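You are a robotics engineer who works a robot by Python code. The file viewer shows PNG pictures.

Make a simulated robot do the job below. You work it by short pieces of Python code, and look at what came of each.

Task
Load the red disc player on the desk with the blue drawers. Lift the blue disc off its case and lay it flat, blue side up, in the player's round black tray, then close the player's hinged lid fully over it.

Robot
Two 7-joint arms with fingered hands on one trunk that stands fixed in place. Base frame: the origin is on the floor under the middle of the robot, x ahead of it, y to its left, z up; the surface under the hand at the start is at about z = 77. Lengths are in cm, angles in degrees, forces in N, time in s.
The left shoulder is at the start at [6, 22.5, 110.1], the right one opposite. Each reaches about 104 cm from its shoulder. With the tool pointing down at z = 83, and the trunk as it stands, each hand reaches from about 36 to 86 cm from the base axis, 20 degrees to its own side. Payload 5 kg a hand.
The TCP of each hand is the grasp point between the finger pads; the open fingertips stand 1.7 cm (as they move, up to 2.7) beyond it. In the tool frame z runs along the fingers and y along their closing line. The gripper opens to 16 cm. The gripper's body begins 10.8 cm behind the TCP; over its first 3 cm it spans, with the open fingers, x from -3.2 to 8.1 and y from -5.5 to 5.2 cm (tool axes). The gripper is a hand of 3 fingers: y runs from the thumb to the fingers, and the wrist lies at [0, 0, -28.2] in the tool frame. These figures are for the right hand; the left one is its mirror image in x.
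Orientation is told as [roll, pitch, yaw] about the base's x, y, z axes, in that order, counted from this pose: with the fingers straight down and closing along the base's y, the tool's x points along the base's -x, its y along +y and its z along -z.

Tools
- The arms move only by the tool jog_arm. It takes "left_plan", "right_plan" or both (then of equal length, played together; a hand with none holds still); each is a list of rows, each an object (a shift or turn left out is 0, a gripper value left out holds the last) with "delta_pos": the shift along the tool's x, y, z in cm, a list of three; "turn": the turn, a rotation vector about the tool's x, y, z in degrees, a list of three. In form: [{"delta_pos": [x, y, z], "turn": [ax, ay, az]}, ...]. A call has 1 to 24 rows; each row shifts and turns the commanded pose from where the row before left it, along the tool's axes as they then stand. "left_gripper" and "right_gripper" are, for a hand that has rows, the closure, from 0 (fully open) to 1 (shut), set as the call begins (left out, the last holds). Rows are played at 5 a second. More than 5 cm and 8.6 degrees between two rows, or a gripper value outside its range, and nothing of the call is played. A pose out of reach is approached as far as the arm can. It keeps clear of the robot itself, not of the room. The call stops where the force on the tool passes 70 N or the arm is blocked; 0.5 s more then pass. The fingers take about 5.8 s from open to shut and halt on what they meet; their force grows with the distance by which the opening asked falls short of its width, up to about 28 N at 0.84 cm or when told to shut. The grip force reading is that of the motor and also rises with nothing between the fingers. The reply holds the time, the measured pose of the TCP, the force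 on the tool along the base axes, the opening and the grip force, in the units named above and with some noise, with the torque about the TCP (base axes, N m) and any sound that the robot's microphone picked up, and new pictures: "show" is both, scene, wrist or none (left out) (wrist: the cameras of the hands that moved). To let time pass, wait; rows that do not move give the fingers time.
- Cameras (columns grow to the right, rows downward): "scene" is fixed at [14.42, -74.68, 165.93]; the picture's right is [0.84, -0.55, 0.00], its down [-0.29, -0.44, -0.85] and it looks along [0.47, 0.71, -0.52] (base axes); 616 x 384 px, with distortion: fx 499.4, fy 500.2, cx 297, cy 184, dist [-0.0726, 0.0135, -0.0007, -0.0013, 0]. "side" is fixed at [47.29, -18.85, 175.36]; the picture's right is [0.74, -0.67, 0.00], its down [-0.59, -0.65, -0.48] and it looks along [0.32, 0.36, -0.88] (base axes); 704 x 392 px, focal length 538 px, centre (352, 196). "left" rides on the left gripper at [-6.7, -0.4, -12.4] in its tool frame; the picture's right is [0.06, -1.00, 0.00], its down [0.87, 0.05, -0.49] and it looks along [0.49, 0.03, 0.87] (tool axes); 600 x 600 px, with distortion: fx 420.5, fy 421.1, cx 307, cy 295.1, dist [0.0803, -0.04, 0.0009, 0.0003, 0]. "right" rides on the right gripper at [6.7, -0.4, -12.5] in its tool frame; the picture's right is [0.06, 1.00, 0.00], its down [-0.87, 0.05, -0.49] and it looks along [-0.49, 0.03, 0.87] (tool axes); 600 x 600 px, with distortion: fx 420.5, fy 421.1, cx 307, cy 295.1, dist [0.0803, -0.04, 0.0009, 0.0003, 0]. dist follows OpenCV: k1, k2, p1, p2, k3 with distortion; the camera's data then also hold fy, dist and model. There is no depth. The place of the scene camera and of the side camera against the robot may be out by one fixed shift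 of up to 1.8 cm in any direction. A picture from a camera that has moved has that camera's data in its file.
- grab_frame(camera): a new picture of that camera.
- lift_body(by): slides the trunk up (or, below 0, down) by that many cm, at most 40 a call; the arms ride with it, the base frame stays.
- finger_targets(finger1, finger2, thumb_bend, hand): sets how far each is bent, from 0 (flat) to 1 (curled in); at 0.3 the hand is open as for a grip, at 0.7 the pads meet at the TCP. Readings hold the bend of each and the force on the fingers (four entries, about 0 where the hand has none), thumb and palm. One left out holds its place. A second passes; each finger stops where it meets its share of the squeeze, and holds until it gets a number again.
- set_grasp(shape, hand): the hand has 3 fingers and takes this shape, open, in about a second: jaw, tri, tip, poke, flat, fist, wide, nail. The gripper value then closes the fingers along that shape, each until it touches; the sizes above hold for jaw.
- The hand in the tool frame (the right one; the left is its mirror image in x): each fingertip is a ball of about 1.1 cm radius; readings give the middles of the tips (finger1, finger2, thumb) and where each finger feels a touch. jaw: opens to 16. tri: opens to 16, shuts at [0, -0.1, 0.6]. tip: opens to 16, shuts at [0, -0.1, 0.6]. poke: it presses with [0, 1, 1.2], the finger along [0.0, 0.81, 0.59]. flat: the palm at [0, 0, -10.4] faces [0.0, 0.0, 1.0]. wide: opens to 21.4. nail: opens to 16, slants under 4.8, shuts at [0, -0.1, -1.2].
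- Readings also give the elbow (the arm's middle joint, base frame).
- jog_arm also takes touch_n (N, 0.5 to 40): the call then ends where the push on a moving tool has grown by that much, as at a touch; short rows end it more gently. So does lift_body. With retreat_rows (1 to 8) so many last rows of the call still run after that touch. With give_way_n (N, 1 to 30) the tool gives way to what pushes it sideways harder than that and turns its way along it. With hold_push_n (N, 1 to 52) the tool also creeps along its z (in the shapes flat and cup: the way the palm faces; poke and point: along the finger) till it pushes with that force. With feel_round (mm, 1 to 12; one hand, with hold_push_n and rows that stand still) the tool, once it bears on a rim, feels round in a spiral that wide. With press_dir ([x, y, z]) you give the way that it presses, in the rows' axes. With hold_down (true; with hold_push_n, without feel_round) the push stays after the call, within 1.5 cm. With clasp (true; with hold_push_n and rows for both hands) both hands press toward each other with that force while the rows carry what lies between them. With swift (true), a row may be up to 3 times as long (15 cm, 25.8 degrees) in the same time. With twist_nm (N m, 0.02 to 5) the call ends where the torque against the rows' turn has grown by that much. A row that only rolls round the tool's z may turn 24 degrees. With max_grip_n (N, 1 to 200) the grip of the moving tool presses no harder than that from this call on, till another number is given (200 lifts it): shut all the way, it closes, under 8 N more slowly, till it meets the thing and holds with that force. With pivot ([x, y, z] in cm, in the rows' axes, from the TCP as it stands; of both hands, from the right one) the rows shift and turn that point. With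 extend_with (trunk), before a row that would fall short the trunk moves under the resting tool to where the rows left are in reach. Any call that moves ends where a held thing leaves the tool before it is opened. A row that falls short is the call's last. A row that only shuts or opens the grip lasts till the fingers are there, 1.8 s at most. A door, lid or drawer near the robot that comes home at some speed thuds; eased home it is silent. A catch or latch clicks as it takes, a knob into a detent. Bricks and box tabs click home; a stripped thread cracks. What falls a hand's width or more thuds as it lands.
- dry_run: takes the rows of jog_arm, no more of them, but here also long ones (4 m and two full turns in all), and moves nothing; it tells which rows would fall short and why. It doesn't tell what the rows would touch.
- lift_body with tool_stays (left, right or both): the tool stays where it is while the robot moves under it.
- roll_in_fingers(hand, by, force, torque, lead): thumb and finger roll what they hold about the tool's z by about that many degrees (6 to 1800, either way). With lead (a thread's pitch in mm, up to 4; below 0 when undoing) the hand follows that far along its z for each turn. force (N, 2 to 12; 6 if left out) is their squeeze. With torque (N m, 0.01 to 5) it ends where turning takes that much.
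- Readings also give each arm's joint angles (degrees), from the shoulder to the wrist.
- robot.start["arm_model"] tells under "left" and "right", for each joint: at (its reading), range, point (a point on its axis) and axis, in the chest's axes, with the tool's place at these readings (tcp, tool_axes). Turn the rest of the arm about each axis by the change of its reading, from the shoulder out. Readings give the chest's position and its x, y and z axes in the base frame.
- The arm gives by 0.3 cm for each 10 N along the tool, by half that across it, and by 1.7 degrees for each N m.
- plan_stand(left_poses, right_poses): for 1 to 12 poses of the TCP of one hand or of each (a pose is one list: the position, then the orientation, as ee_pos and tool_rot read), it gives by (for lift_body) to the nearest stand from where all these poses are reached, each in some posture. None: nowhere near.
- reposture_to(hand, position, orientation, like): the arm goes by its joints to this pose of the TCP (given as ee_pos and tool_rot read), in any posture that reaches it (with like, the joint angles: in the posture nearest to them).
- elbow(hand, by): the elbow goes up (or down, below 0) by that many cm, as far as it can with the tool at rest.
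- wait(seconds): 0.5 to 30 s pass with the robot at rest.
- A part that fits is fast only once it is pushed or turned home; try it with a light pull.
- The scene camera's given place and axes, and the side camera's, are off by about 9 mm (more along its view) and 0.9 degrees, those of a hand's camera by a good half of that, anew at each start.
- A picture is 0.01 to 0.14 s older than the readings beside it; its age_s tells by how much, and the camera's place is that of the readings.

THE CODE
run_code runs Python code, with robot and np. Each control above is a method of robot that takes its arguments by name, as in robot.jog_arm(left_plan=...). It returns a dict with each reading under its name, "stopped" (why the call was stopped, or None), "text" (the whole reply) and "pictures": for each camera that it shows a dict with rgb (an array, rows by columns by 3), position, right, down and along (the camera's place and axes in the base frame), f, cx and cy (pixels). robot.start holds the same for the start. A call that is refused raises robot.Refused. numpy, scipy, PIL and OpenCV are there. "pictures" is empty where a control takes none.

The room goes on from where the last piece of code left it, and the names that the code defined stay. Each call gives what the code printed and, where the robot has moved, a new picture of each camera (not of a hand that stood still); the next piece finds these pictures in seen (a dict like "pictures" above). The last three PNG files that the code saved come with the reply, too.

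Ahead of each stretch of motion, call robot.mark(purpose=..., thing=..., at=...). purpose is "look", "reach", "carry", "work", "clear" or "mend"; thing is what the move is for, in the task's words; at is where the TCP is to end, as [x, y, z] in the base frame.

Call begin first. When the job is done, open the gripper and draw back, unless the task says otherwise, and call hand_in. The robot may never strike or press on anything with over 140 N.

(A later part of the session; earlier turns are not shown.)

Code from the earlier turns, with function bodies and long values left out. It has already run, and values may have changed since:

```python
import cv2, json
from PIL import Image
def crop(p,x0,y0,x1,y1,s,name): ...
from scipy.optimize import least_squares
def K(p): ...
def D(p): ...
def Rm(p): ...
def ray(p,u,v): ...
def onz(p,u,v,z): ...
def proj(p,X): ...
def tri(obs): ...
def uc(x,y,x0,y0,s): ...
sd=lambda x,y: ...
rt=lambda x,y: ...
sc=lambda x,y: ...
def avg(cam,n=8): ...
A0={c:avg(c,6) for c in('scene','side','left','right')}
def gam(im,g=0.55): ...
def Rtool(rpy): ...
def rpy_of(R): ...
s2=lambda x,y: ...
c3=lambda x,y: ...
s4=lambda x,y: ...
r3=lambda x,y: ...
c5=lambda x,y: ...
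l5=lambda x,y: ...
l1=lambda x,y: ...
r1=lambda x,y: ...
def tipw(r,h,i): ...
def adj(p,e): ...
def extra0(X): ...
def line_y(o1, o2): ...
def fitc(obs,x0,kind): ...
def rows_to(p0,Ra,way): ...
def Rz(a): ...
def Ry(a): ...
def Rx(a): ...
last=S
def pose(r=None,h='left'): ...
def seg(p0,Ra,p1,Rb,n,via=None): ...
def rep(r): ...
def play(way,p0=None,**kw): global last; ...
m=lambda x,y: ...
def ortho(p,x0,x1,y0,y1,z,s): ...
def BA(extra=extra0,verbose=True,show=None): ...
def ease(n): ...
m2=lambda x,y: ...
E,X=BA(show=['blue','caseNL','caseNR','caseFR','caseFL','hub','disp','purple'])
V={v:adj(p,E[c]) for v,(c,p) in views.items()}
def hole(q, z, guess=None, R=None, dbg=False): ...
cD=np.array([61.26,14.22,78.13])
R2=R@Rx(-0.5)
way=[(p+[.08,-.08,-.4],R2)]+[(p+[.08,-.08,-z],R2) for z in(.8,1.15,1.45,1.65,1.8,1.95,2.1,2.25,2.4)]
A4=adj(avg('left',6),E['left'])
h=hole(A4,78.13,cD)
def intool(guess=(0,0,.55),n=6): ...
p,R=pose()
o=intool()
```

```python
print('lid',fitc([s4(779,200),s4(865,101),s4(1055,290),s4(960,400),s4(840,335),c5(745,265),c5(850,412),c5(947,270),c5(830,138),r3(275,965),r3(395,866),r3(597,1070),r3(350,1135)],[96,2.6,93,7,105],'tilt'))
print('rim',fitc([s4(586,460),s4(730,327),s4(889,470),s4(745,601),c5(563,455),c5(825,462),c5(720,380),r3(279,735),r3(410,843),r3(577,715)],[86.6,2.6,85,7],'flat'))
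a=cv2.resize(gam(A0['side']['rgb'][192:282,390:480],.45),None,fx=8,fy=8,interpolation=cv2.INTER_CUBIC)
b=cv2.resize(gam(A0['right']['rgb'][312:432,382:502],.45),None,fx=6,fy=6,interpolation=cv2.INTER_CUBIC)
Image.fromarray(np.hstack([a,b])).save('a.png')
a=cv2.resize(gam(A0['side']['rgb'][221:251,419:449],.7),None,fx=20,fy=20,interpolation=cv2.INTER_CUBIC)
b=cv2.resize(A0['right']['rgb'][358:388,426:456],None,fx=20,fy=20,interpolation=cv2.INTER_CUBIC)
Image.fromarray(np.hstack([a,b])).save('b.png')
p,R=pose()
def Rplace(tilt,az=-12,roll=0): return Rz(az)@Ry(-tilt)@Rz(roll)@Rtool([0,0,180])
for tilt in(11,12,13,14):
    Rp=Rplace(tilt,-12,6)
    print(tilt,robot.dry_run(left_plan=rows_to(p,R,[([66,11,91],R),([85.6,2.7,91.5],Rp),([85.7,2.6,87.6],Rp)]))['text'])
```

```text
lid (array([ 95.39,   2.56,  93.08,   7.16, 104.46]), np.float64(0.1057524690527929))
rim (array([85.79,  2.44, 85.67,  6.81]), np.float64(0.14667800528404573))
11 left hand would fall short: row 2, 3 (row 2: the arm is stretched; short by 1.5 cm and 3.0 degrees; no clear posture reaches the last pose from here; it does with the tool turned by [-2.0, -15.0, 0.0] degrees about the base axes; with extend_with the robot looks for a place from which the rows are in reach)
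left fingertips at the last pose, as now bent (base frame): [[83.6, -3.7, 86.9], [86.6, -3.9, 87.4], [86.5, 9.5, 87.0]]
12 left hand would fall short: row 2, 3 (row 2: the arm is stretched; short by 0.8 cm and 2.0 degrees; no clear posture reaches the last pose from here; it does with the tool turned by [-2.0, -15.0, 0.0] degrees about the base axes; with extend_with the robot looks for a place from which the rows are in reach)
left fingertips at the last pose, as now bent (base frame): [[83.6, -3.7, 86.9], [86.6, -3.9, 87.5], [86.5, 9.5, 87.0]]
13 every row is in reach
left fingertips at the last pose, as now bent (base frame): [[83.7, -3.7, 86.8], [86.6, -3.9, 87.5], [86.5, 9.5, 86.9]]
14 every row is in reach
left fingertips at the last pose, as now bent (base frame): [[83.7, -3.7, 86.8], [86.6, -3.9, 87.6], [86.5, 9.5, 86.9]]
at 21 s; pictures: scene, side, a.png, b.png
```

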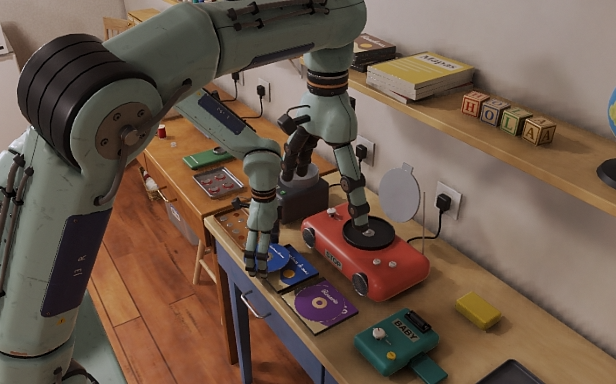

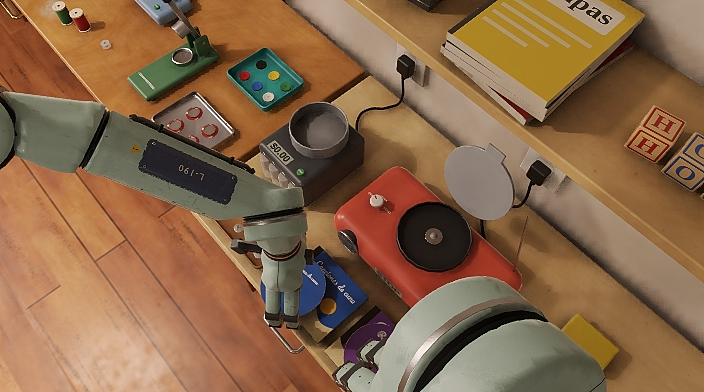

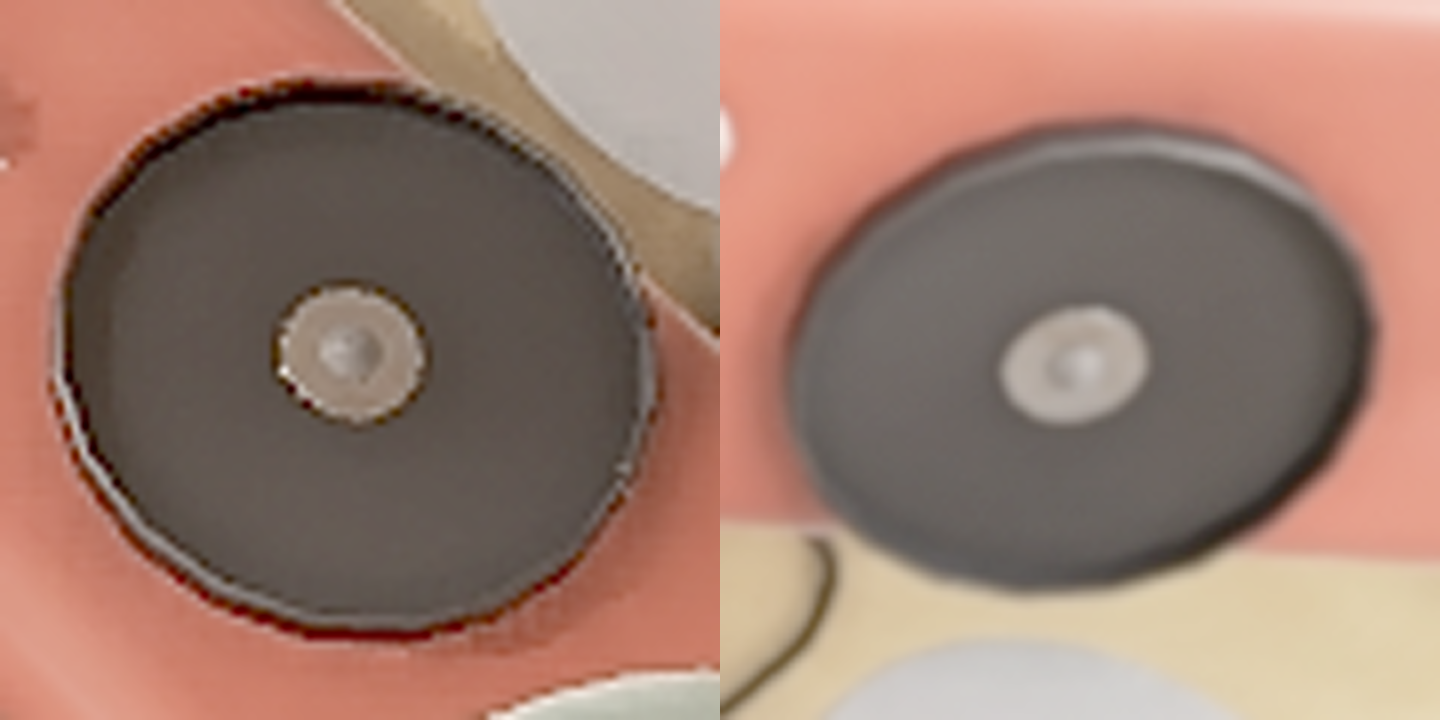

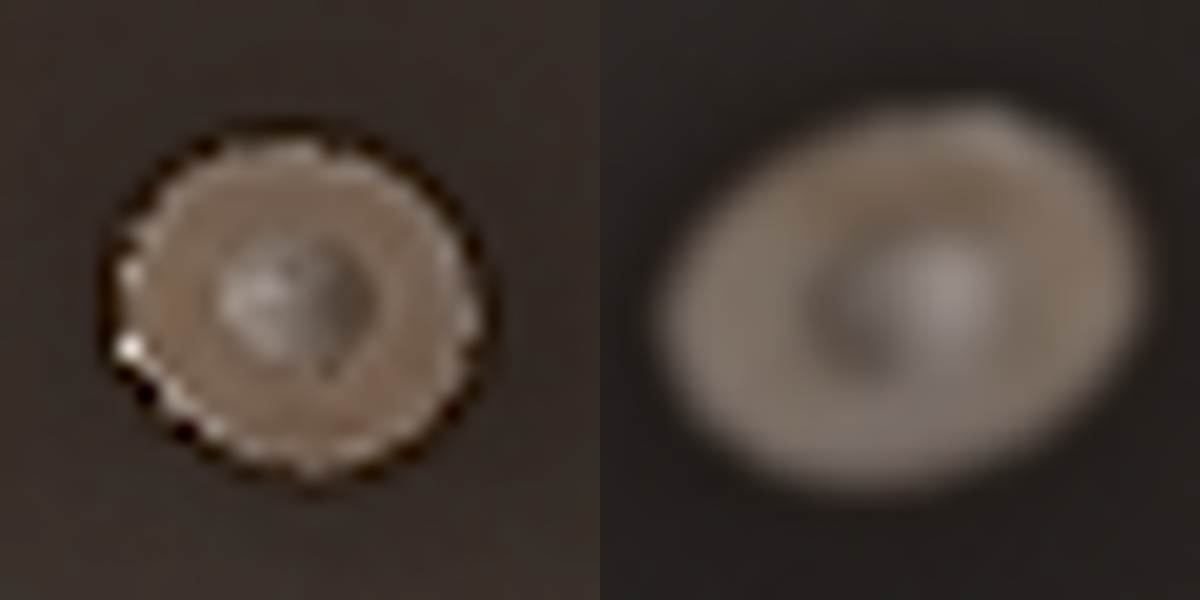

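```python
dT=np.array([-.1,-.12,.55])
Rp=Rplace(13.7,-12,6)
hov=np.array([85.7,2.55,90.2])-Rp@dT
p,R=pose()
way=seg(p,R,hov,Rp,16,via=[[62.3,13.7,93],[69,9,94.5],[82,4,94.5]])
print(np.array([w[0] for w in way]))
r=play(way)
o=intool();print(o[:3])
A5={'left':o[4],'side':avg('side',6),'scene':avg('scene',6),'right':avg('right',6)}; rA5=last
crop(A5['left'],0,0,600,600,2,'a.png')
crop(A5['right'],300,130,600,560,3,'b.png')
crop(A5['scene'],230,140,480,360,5,'c.png')
```

```text
[[61.73 14.   81.62]
 [61.96 13.86 83.48]
 [62.58 13.47 86.02]
 [63.64 12.83 88.3 ]
 [65.07 12.01 90.09]
 [66.84 11.04 91.43]
 [68.88  9.97 92.4 ]
 [71.16  8.83 93.03]
 [73.59  7.67 93.38]
 [76.09  6.52 93.46]
 [78.57  5.42 93.3 ]
 [80.92  4.42 92.92]
 [83.02  3.54 92.31]
 [84.6   2.89 91.58]
 [85.39  2.56 91.01]
 [85.66  2.45 90.76]]
t 24.6 stop None
{'ee_pos': [85.52, 2.5, 90.74], 'tool_rot': [1.3, 13.8, 174.3], 'force': [0.3, 0.6, -0.7], 'torque': [-0.01, 0.02, -0.02], 'finger_gap': 10.99, 'grip_force': 8.6, 'shape': 'jaw', 'bend': [0.43, 0.43, 0.42], 'finger forces': [3.9, 3.3, 0.0, 0.1, 7.3, 0.0], 'fingertips': [[-1.47, 6.5, 0.66], [1.47, 6.35, 0.6], [-0.02, -6.99, 0.43]], 'touch': [[-1.49, 5.55, 0.6], [1.23, 5.57, 0.61], [-0.1, -6.13, 0.62]], 'joint angles': [-12.4, 80.4, 19.9, 19.8, -67.2, 88.5, -100.5], 'elbow': [45.07, 14.41, 116.23]} {'chest position': [0.06, -0.04, 110.18]}
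(array([-0.09, -0.12,  0.56]), np.float64(1.7884539626168952), np.float64(0.0016533447341211538))
at 25 s; pictures: scene, left, side, a.png, b.png, c.png
```

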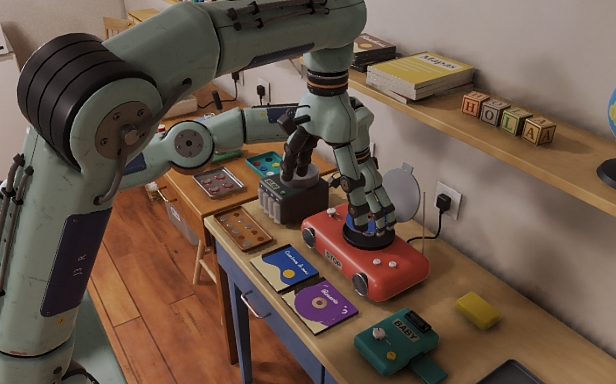

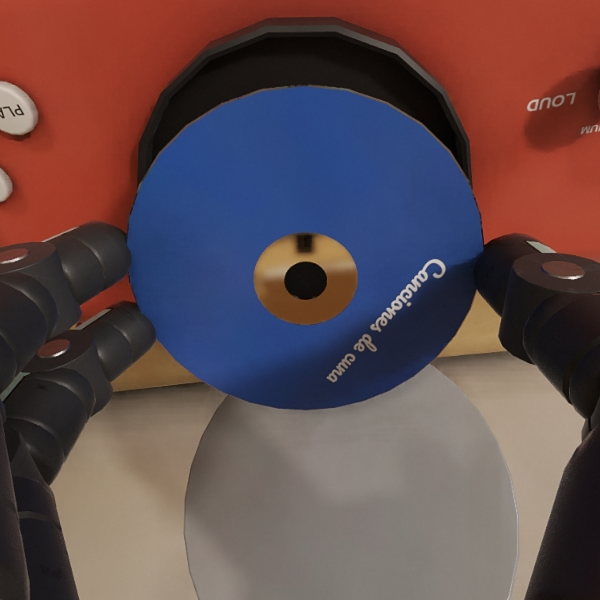

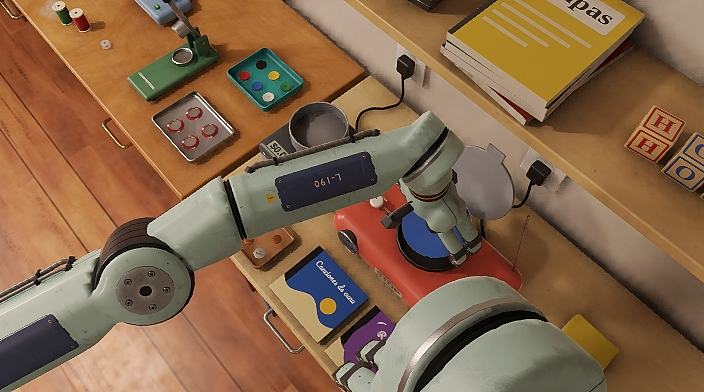

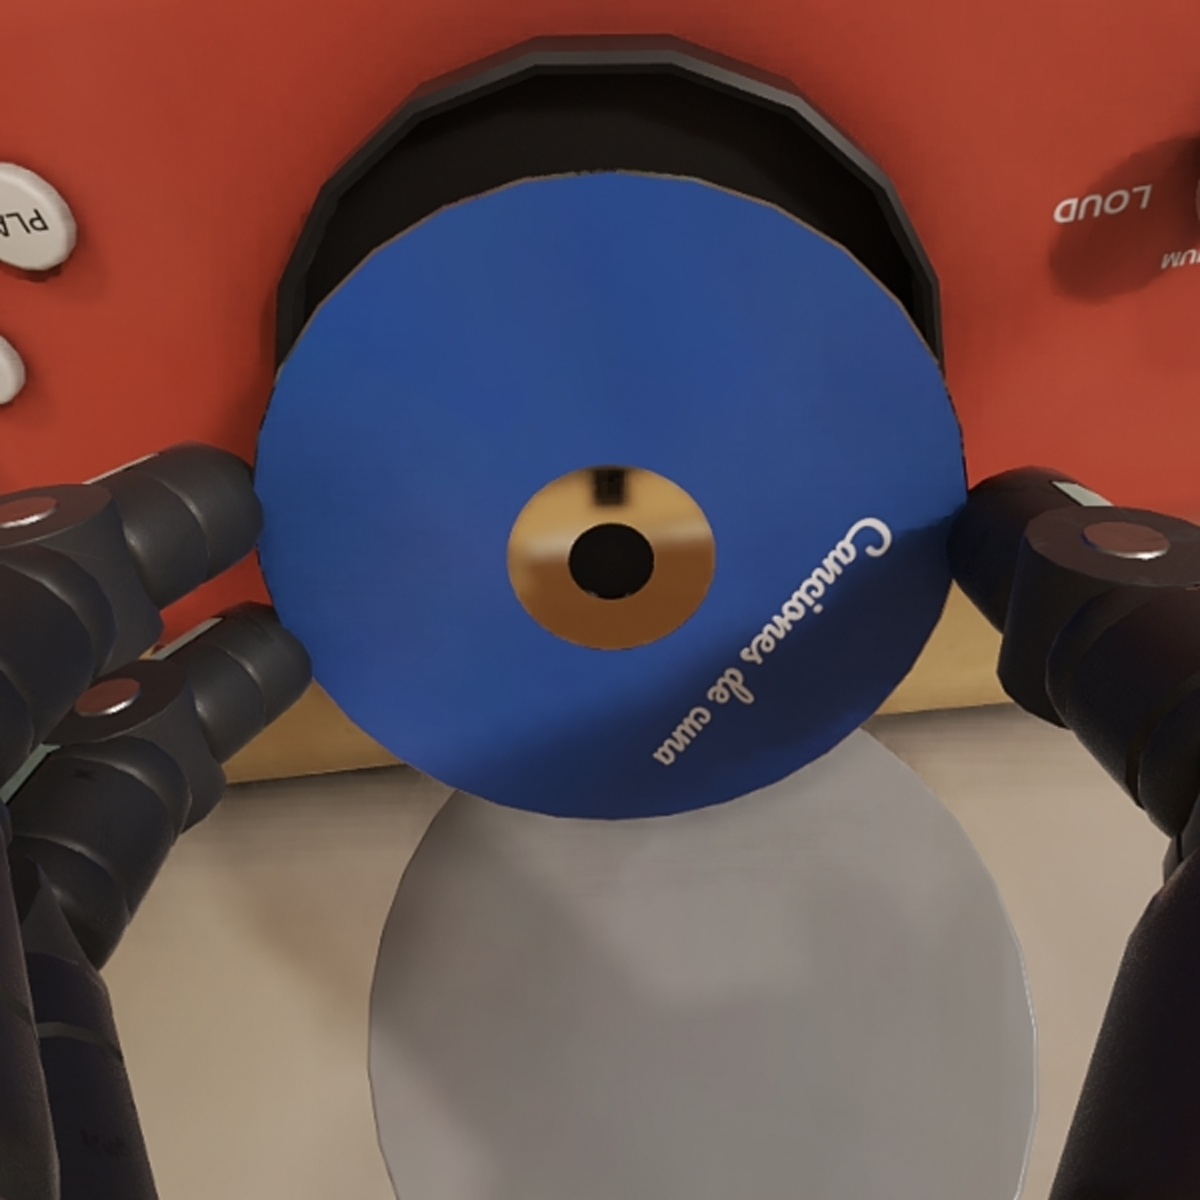

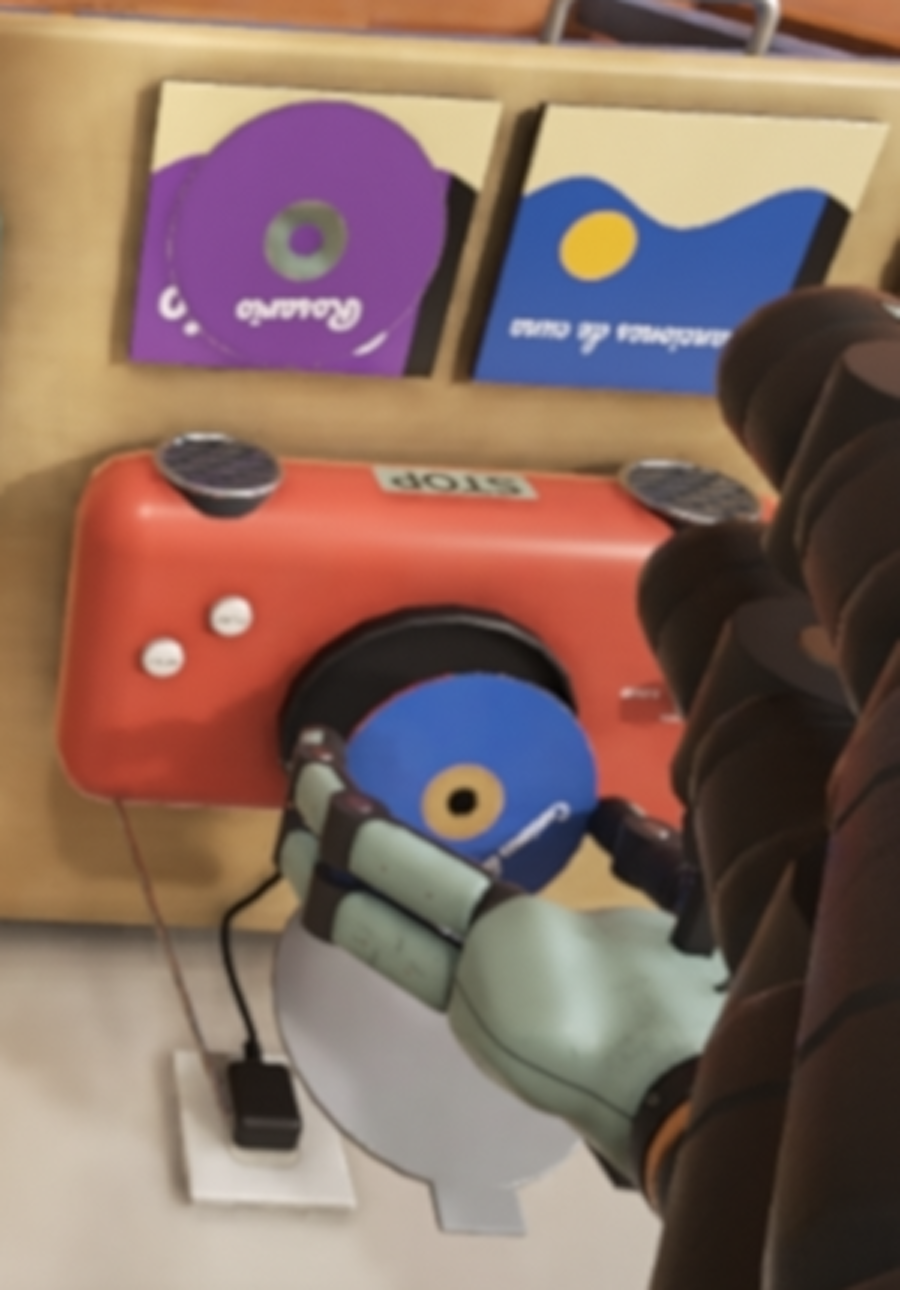

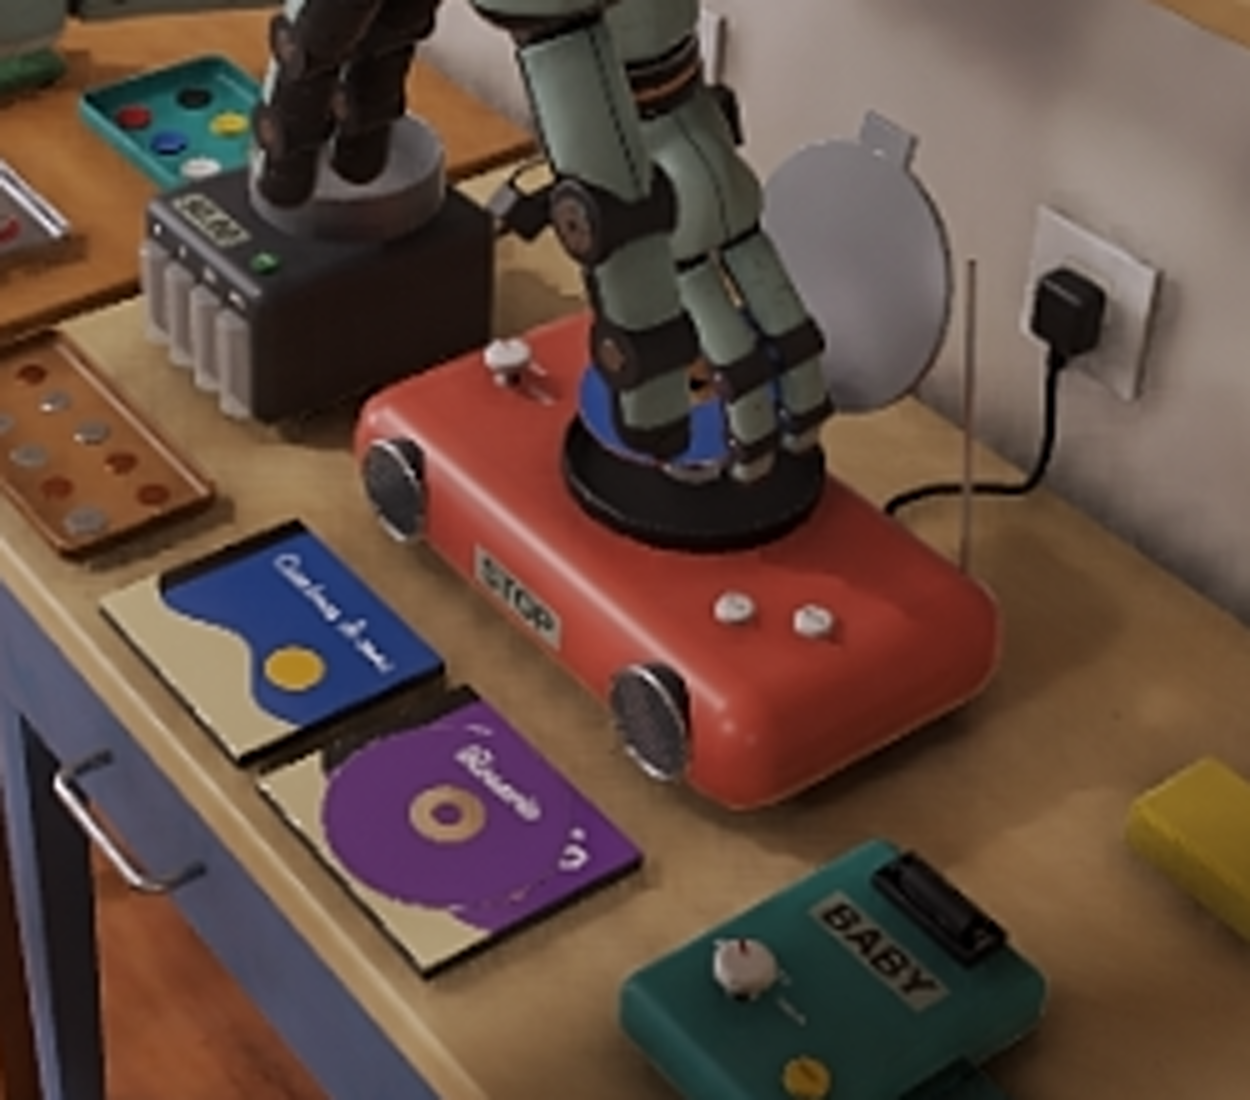

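```python
q=adj(A5['left'],E['left'])
vs=[(303,300),(333,202),(413,114),(532,64),(672,64),(786,108),(876,194),(928,290)]
for z in(85.3,85.5,85.7,85.9):
    W=np.array([onz(q,*uc(x,y,0,0,2),z) for x,y in vs])[:,:2]
    def f(x):
        a=np.radians(x[3]-22.5*np.arange(8)); return (W-x[:2]-x[2]*np.c_[np.cos(a),np.sin(a)]).ravel()
    s=least_squares(f,[85.8,2.5,6.6,250]); print(z,s.x,np.abs(s.fun).max())
# disc centre in world, by the same camera pose
def t2w(q0,v):
    Rc=np.array([[.0609,-.9981,0],[.8695,.053,-.4911],[.4902,.03,.8711]])
    return q0['position']+Rm(q0).T@Rc@(np.array(v)-[-6.68,-.455,-12.66])
dw=t2w(A5['left'],o[0]);print('disc',dw,'tcp',t2w(A5['left'],[0,0,0]))
print('right cam: disc',onz(V['R0'],*r3(462,801)[1],dw[2]),'hub',onz(V['R0'],*uc(905-600,297,426,358,20),84.85))
print('button',onz(q,*uc(12,214,0,0,2),X['pb1'][2]),X['pb1'])
# tilt of the disc in the hand
rimp=[(620,171),(256,485),(620,820),(961,440),(400,237),(840,250),(400,757),(860,728)]
def f(x):
    n=np.array([x[3],x[4],1]);r=[]
    for a,b in rimp:
        oo,d=ray(o[3],*uc(a,b,0,0,2)); r.append(np.linalg.norm(oo+d*((x[:3]-oo)@n)/(d@n)-x[:3])-6)
    return r+list((x[:3]-o[0])*3)
s=least_squares(f,[*o[0],0,0]);print(s.x[:3],np.degrees(s.x[3:]),s.fun)
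```

```text
85.3 [ 84.59   2.81   5.72 250.36] 0.5207930608524638
85.5 [ 84.48   2.83   5.64 250.36] 0.5141483163213261
85.7 [ 84.37   2.85   5.57 250.36] 0.5075035706695665
85.9 [ 84.27   2.87   5.5  250.36] 0.5008588298120298
disc [85.54  2.66 90.18] tcp [85.49  2.55 90.75]
right cam: disc [85.59  2.63 90.18] hub [85.95  2.57 84.85]
button [79.98 -7.03 85.35] [79.91 -7.56 85.35]
[-0.07 -0.12  0.57] [ 0.13 -0.6 ] [-0.02 -0.08  0.01 -0.07 -0.07 -0.06 -0.02 -0.03  0.06  0.    0.02]
at 25 s; pictures: none, as the robot has not moved
```

```python
for N in(18,20):
  for z in(85.4,85.7,86.0):
    W=np.array([onz(q,*uc(x,y,0,0,2),z) for x,y in vs])[:,:2]
    def f(x):
        a=np.radians(x[3]-360/N*np.arange(8)); return (W-x[:2]-x[2]*np.c_[np.cos(a),np.sin(a)]).ravel()
    s=least_squares(f,[85.8,2.5,6.6,250]); print(N,z,s.x,np.abs(s.fun).max(),np.linalg.norm(onz(q,*uc(941,284,0,0,2),z)[:2]-s.x[:2]))
```

```text
18 85.4 [ 85.28   2.71   6.2  241.57] 0.23129423023512707 6.671528187119081
18 85.7 [ 85.11   2.74   6.08 241.57] 0.2268392215045667 6.543026428129049
18 86.0 [ 84.93   2.77   5.96 241.57] 0.2223842129220044 6.414524669317285
20 85.4 [ 85.99   2.6    6.72 234.55] 0.17836781249102707 6.955502844703383
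20 85.7 [ 85.8    2.63   6.59 234.55] 0.17493223083580833 6.821531387980888
20 86.0 [ 85.61   2.67   6.46 234.55] 0.17149664916508822 6.687559930905956
at 25 s; pictures: none, as the robot has not moved
```

```python
for z in(85.5,85.7,85.9):
    W=np.array([onz(q,*uc(x,y,0,0,2),z) for x,y in vs[1:7]])[:,:2]
    def f(x):
        a=np.radians(x[3]-18*np.arange(6)); return (W-x[:2]-x[2]*np.c_[np.cos(a),np.sin(a)]).ravel()
    s=least_squares(f,[85.8,2.5,6.6,220]); print(z,s.x,np.abs(s.fun).max())
goal=np.array([85.78,2.62,87.7])
p,R=pose()
r=play(seg(p,R,p+goal-dw,R,5),touch_n=3)
o=intool();print(o[:3]); dw=t2w(o[4],o[0]);print('disc',dw)
A6=avg('right',4)
crop(A6,370,310,520,440,7,'a.png')
print((proj(V['R0'],dw)[0]-[370,310]+.5)*7)
crop(gam(o[4]['rgb'],.6),100,0,520,200,3,'b.png')
```

```text
85.5 [ 85.91   2.54   6.71 216.23] 0.08386423811032184
85.7 [ 85.78   2.56   6.62 216.23] 0.08278039427709594
85.9 [ 85.65   2.59   6.54 216.23] 0.08169655050455393
t 26.1 stop None
{'ee_pos': [85.72, 2.43, 88.31], 'tool_rot': [1.3, 13.8, 174.3], 'force': [0.0, -0.1, -0.7], 'torque': [0.0, -0.02, 0.01], 'finger_gap': 10.99, 'grip_force': 8.0, 'shape': 'jaw', 'bend': [0.43, 0.43, 0.42], 'finger forces': [3.9, 3.4, 0.0, 0.1, 7.3, 0.0], 'fingertips': [[-1.47, 6.5, 0.66], [1.47, 6.35, 0.6], [-0.02, -6.99, 0.43]], 'touch': [[-1.5, 5.56, 0.56], [1.19, 5.56, 0.61], [-0.04, -6.08, 0.6]], 'joint angles': [-12.0, 82.8, 19.8, 18.2, -66.7, 86.9, -100.4], 'elbow': [44.95, 13.91, 114.73]} {'chest position': [0.07, -0.03, 110.18]}
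(array([-0.1 , -0.12,  0.56]), np.float64(1.7891355837090395), np.float64(0.0009232004841661645))
disc [85.96  2.56 87.71]
[540.9  535.64]
at 26 s; pictures: scene, left, side, a.png, b.png
```

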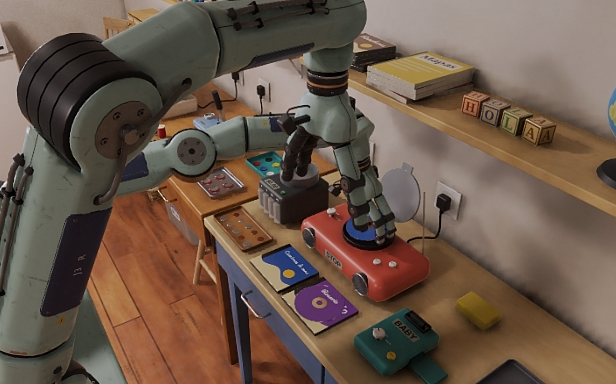

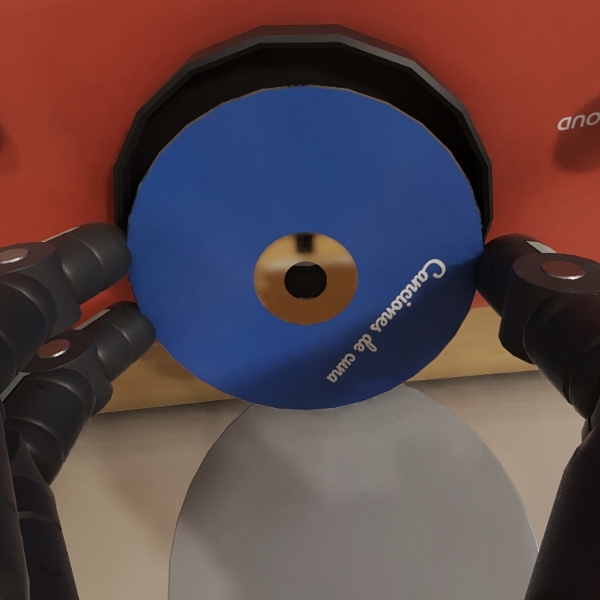

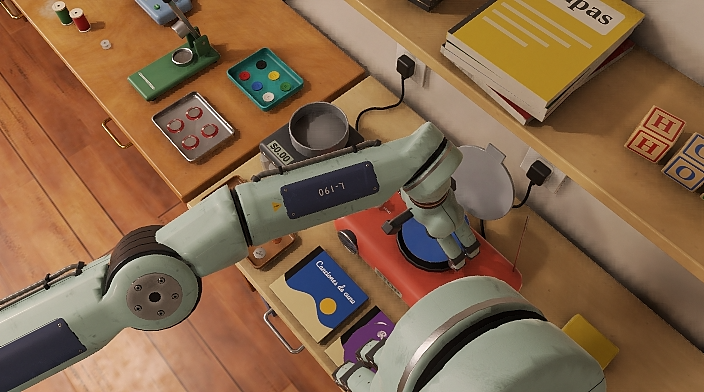

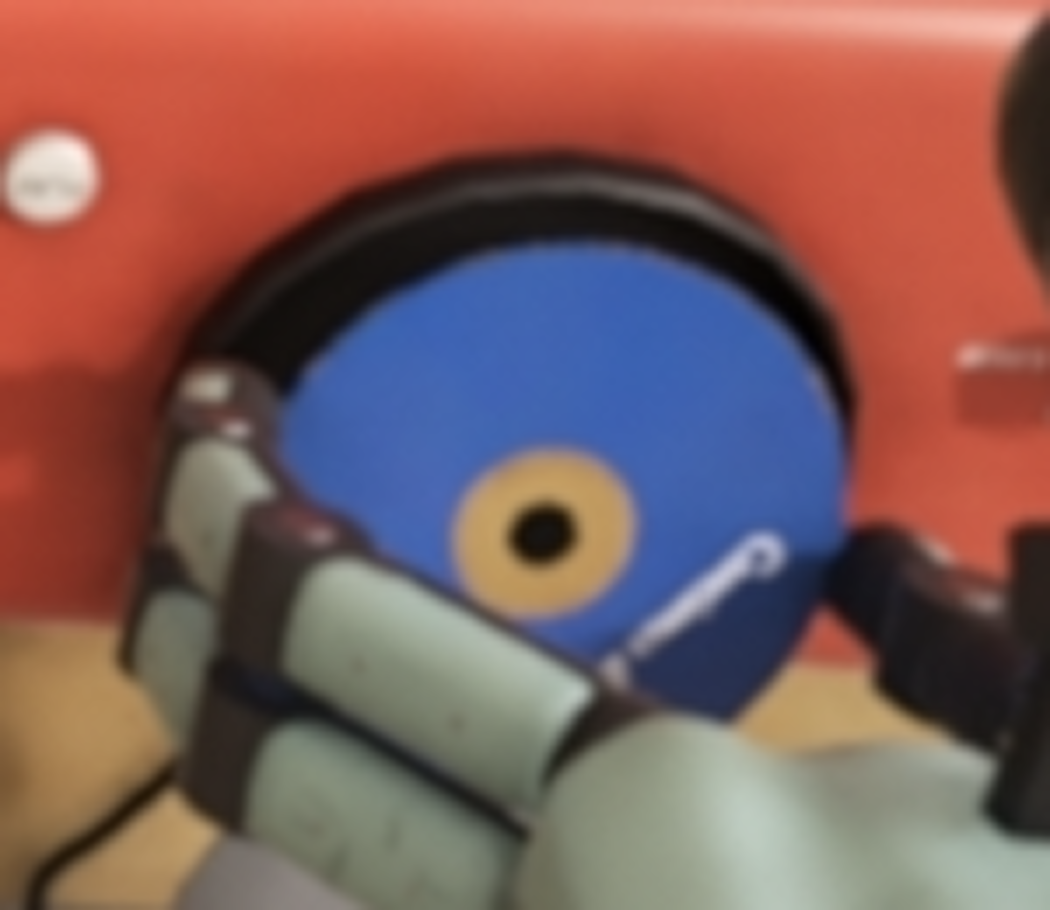

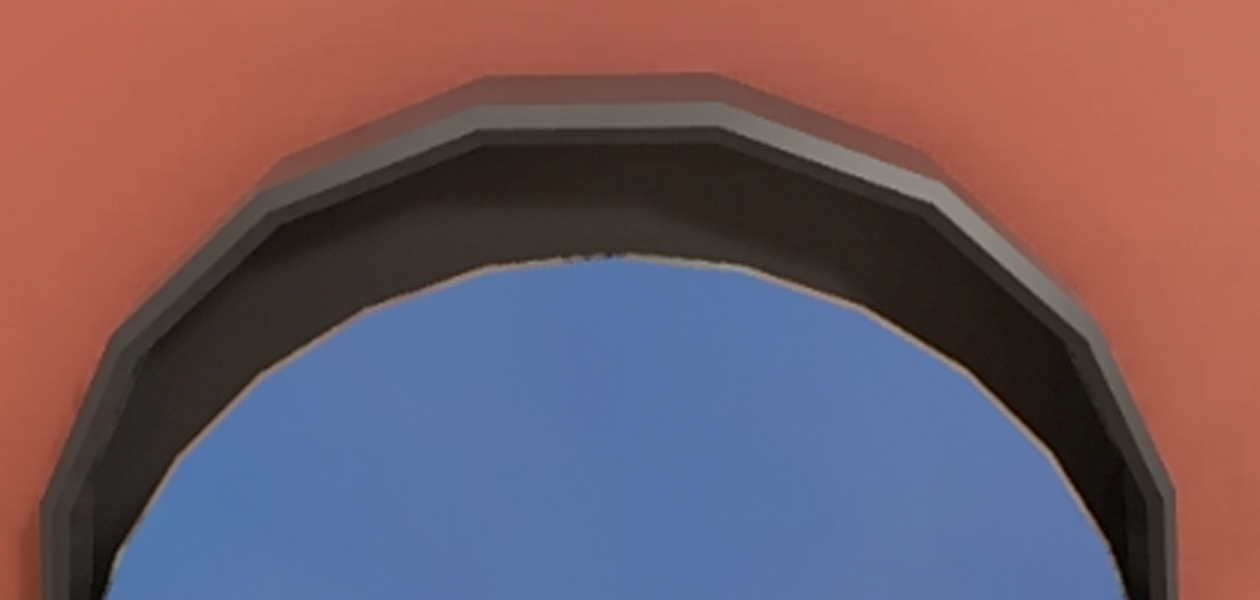

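```python
q=adj(o[4],E['left'])
v2=[(56,507),(122,360),(268,213),(476,129),(718,126),(932,203),(1088,342),(1161,497)]
def rimfit(q,v,z,N=20):
    W=np.array([onz(q,*uv,z) for uv in v])[:,:2]
    def f(x):
        a=np.radians(x[3]-360/N*np.arange(len(W))); return (W-x[:2]-x[2]*np.c_[np.cos(a),np.sin(a)]).ravel()
    s=least_squares(f,[85.8,2.5,6.6,235]); s2_=least_squares(lambda x:np.linalg.norm(W-x[:2],axis=1)-x[2],s.x[:3])
    return s.x,np.abs(s.fun).max(),s2_.x
for z in(85.5,85.7,85.9): print(z,rimfit(q,[uc(x,y,100,0,3) for x,y in v2],z))
print(dw,onz(V['R0'],*uc(543,534,370,310,7),dw[2]))
```

```text
85.5 (array([ 86.07,   2.48,   6.79, 234.15]), np.float64(0.07185661919918918), array([86.04,  2.49,  6.77]))
85.7 (array([ 85.92,   2.51,   6.68, 234.15]), np.float64(0.07075330597101726), array([85.9 ,  2.52,  6.67]))
85.9 (array([ 85.77,   2.53,   6.58, 234.15]), np.float64(0.06964999291874907), array([85.75,  2.54,  6.56]))
[85.96  2.56 87.71] [85.93  2.6  87.71]
at 26 s; pictures: none, as the robot has not moved
```

```python
p,R=pose()
way=[(p+[-.1,-.02,-z],R) for z in(.25,.45,.6,.72,.84,.96,1.08,1.2)]
r=play(way,touch_n=1.5)
o=intool();print(o[:3]); dw=t2w(o[4],o[0]);print('disc',dw)
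A6=avg('right',4)
crop(A6,370,310,520,440,7,'a.png')
print((proj(V['R0'],dw)[0]-[370,310]+.5)*7)
crop(gam(o[4]['rgb'],.6),100,0,520,200,3,'b.png')
```

```text
t 28.2 stop stopped in row 8 (left hand): the force on the tool changed by as much as was asked; the commanded pose now lies on the row's line, as far along as the tool got
{'ee_pos': [85.81, 2.37, 87.3], 'tool_rot': [1.3, 13.8, 174.3], 'force': [-0.1, -0.3, -0.1], 'torque': [0.0, 0.02, 0.0], 'finger_gap': 10.98, 'grip_force': 8.2, 'shape': 'jaw', 'bend': [0.43, 0.43, 0.42], 'finger forces': [4.6, 3.3, 0.0, 0.0, 7.7, 0.0], 'fingertips': [[-1.47, 6.5, 0.66], [1.47, 6.35, 0.6], [-0.02, -6.99, 0.43]], 'touch': [[-1.51, 5.67, 0.77], [1.21, 5.54, 0.59], [-0.07, -6.14, 0.71]], 'joint angles': [-11.5, 82.5, 19.9, 20.7, -66.4, 84.8, -98.6], 'elbow': [45.27, 14.45, 114.74]} {'chest position': [0.06, -0.05, 110.18]}
(array([-0.09, -0.12,  0.57]), np.float64(1.787891055816331), np.float64(0.0023184525650061794))
disc [85.72  2.37 86.79]
[519.61 494.27]
at 28 s; pictures: scene, left, side, a.png, b.png
```

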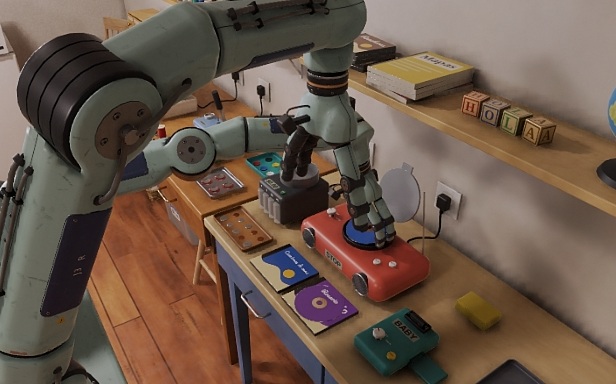

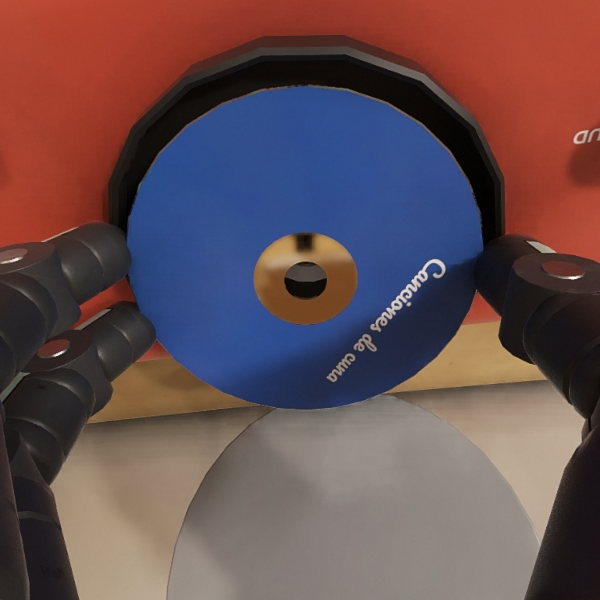

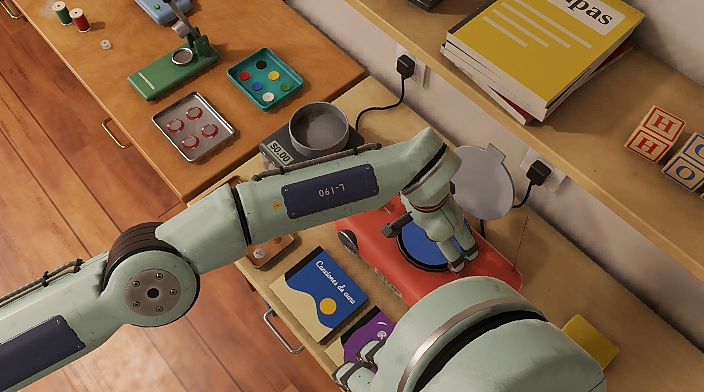

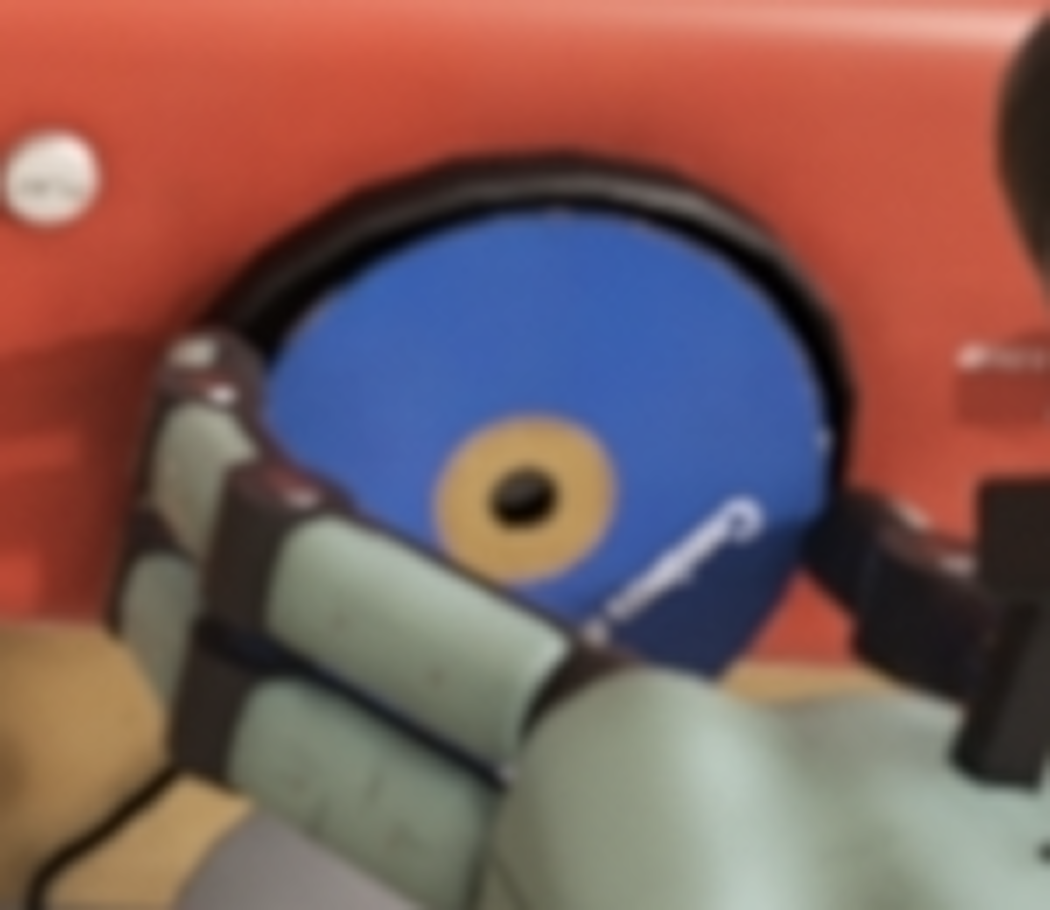

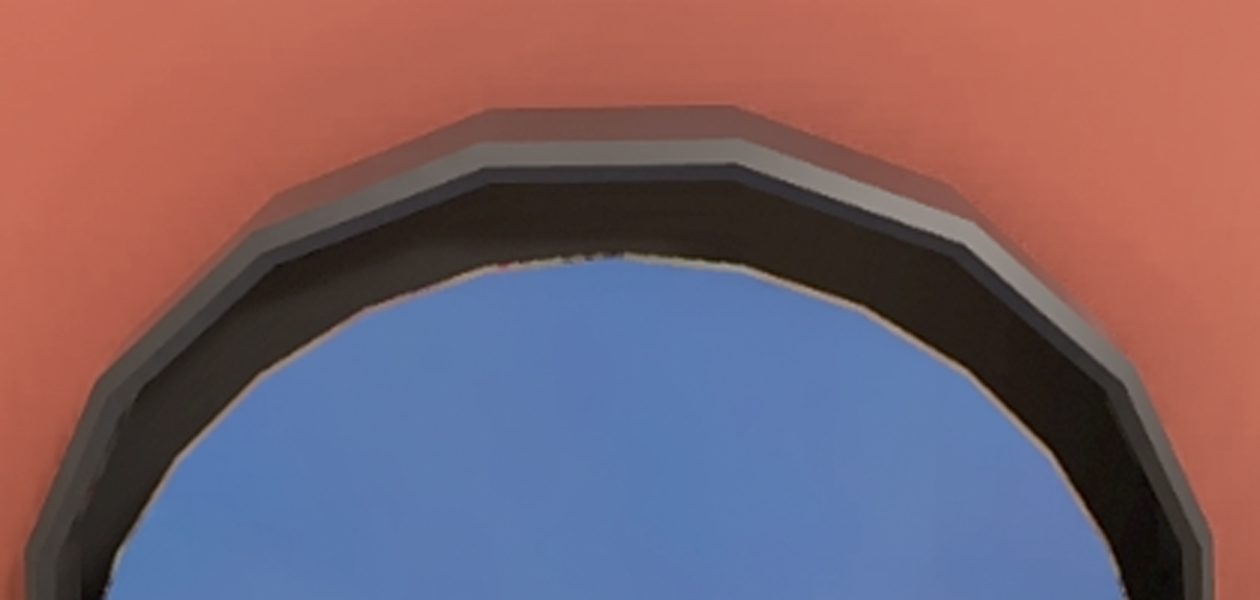

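```python
q=adj(o[4],E['left'])
v2=[(40,560),(108,398),(268,251),(484,168),(735,163),(965,243),(1127,386),(1200,547)]
for z in(85.5,85.6,85.7,85.9): print(z,rimfit(q,[uc(x,y,100,0,3) for x,y in v2],z))
print(dw,onz(V['R0'],*uc(525,497,370,310,7),dw[2]))
print('hub far edge',onz(q,305.5,281.5,84.85))
```

```text
85.5 (array([ 85.92,   2.39,   6.81, 233.99]), np.float64(0.043895181096241576), array([85.9 ,  2.4 ,  6.79]))
85.6 (array([ 85.84,   2.41,   6.75, 233.99]), np.float64(0.04353166472290271), array([85.82,  2.41,  6.74]))
85.7 (array([ 85.76,   2.42,   6.7 , 233.99]), np.float64(0.043168148241009785), array([85.74,  2.43,  6.68]))
85.9 (array([ 85.6 ,   2.45,   6.59, 233.99]), np.float64(0.04244111532351047), array([85.58,  2.45,  6.57]))
[85.72  2.37 86.79] [85.79  2.5  86.79]
hub far edge [87.47  2.08 84.85]
at 28 s; pictures: none, as the robot has not moved
```

```python
p,R=pose()
robot.mark(purpose='clear',thing='blue disc',at=[float(v) for v in p])
r=play([(p,R)]*2,left_gripper=0.21)
A7={c:avg(c,4) for c in('left','right')}
q=adj(A7['left'],E['left'])
print(hole(q,85.1,[85.85,2.42,85.1]))
crop(A7['right'],370,310,520,440,7,'a.png')
crop(gam(A7['left']['rgb'],.6),50,0,550,400,2.5,'b.png')
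```

```text
t 29.8 stop None
{'ee_pos': [85.82, 2.36, 87.26], 'tool_rot': [1.3, 13.8, 174.3], 'force': [0.9, 0.7, -0.1], 'mean force': [-0.15, -0.09, 0.57], 'torque': [0.03, 0.01, 0.01], 'finger_gap': 12.66, 'grip_force': 0.1, 'shape': 'jaw', 'bend': [0.38, 0.38, 0.38], 'finger forces': [0.0, 0.0, 0.0, 0.0, 0.0, 0.0], 'fingertips': [[-1.54, 7.4, 0.57], [1.43, 7.39, 0.62], [-0.02, -7.6, 0.43]], 'joint angles': [-11.5, 82.5, 19.9, 20.7, -66.4, 84.8, -98.5], 'elbow': [45.27, 14.45, 114.74]} {'chest position': [0.07, -0.05, 110.18]}
(array([85.84,  2.38, 85.1 ]), np.float64(1.795080717393443), np.float64(0.004724628610759396))
at 30 s; pictures: scene, left, side, a.png, b.png
```

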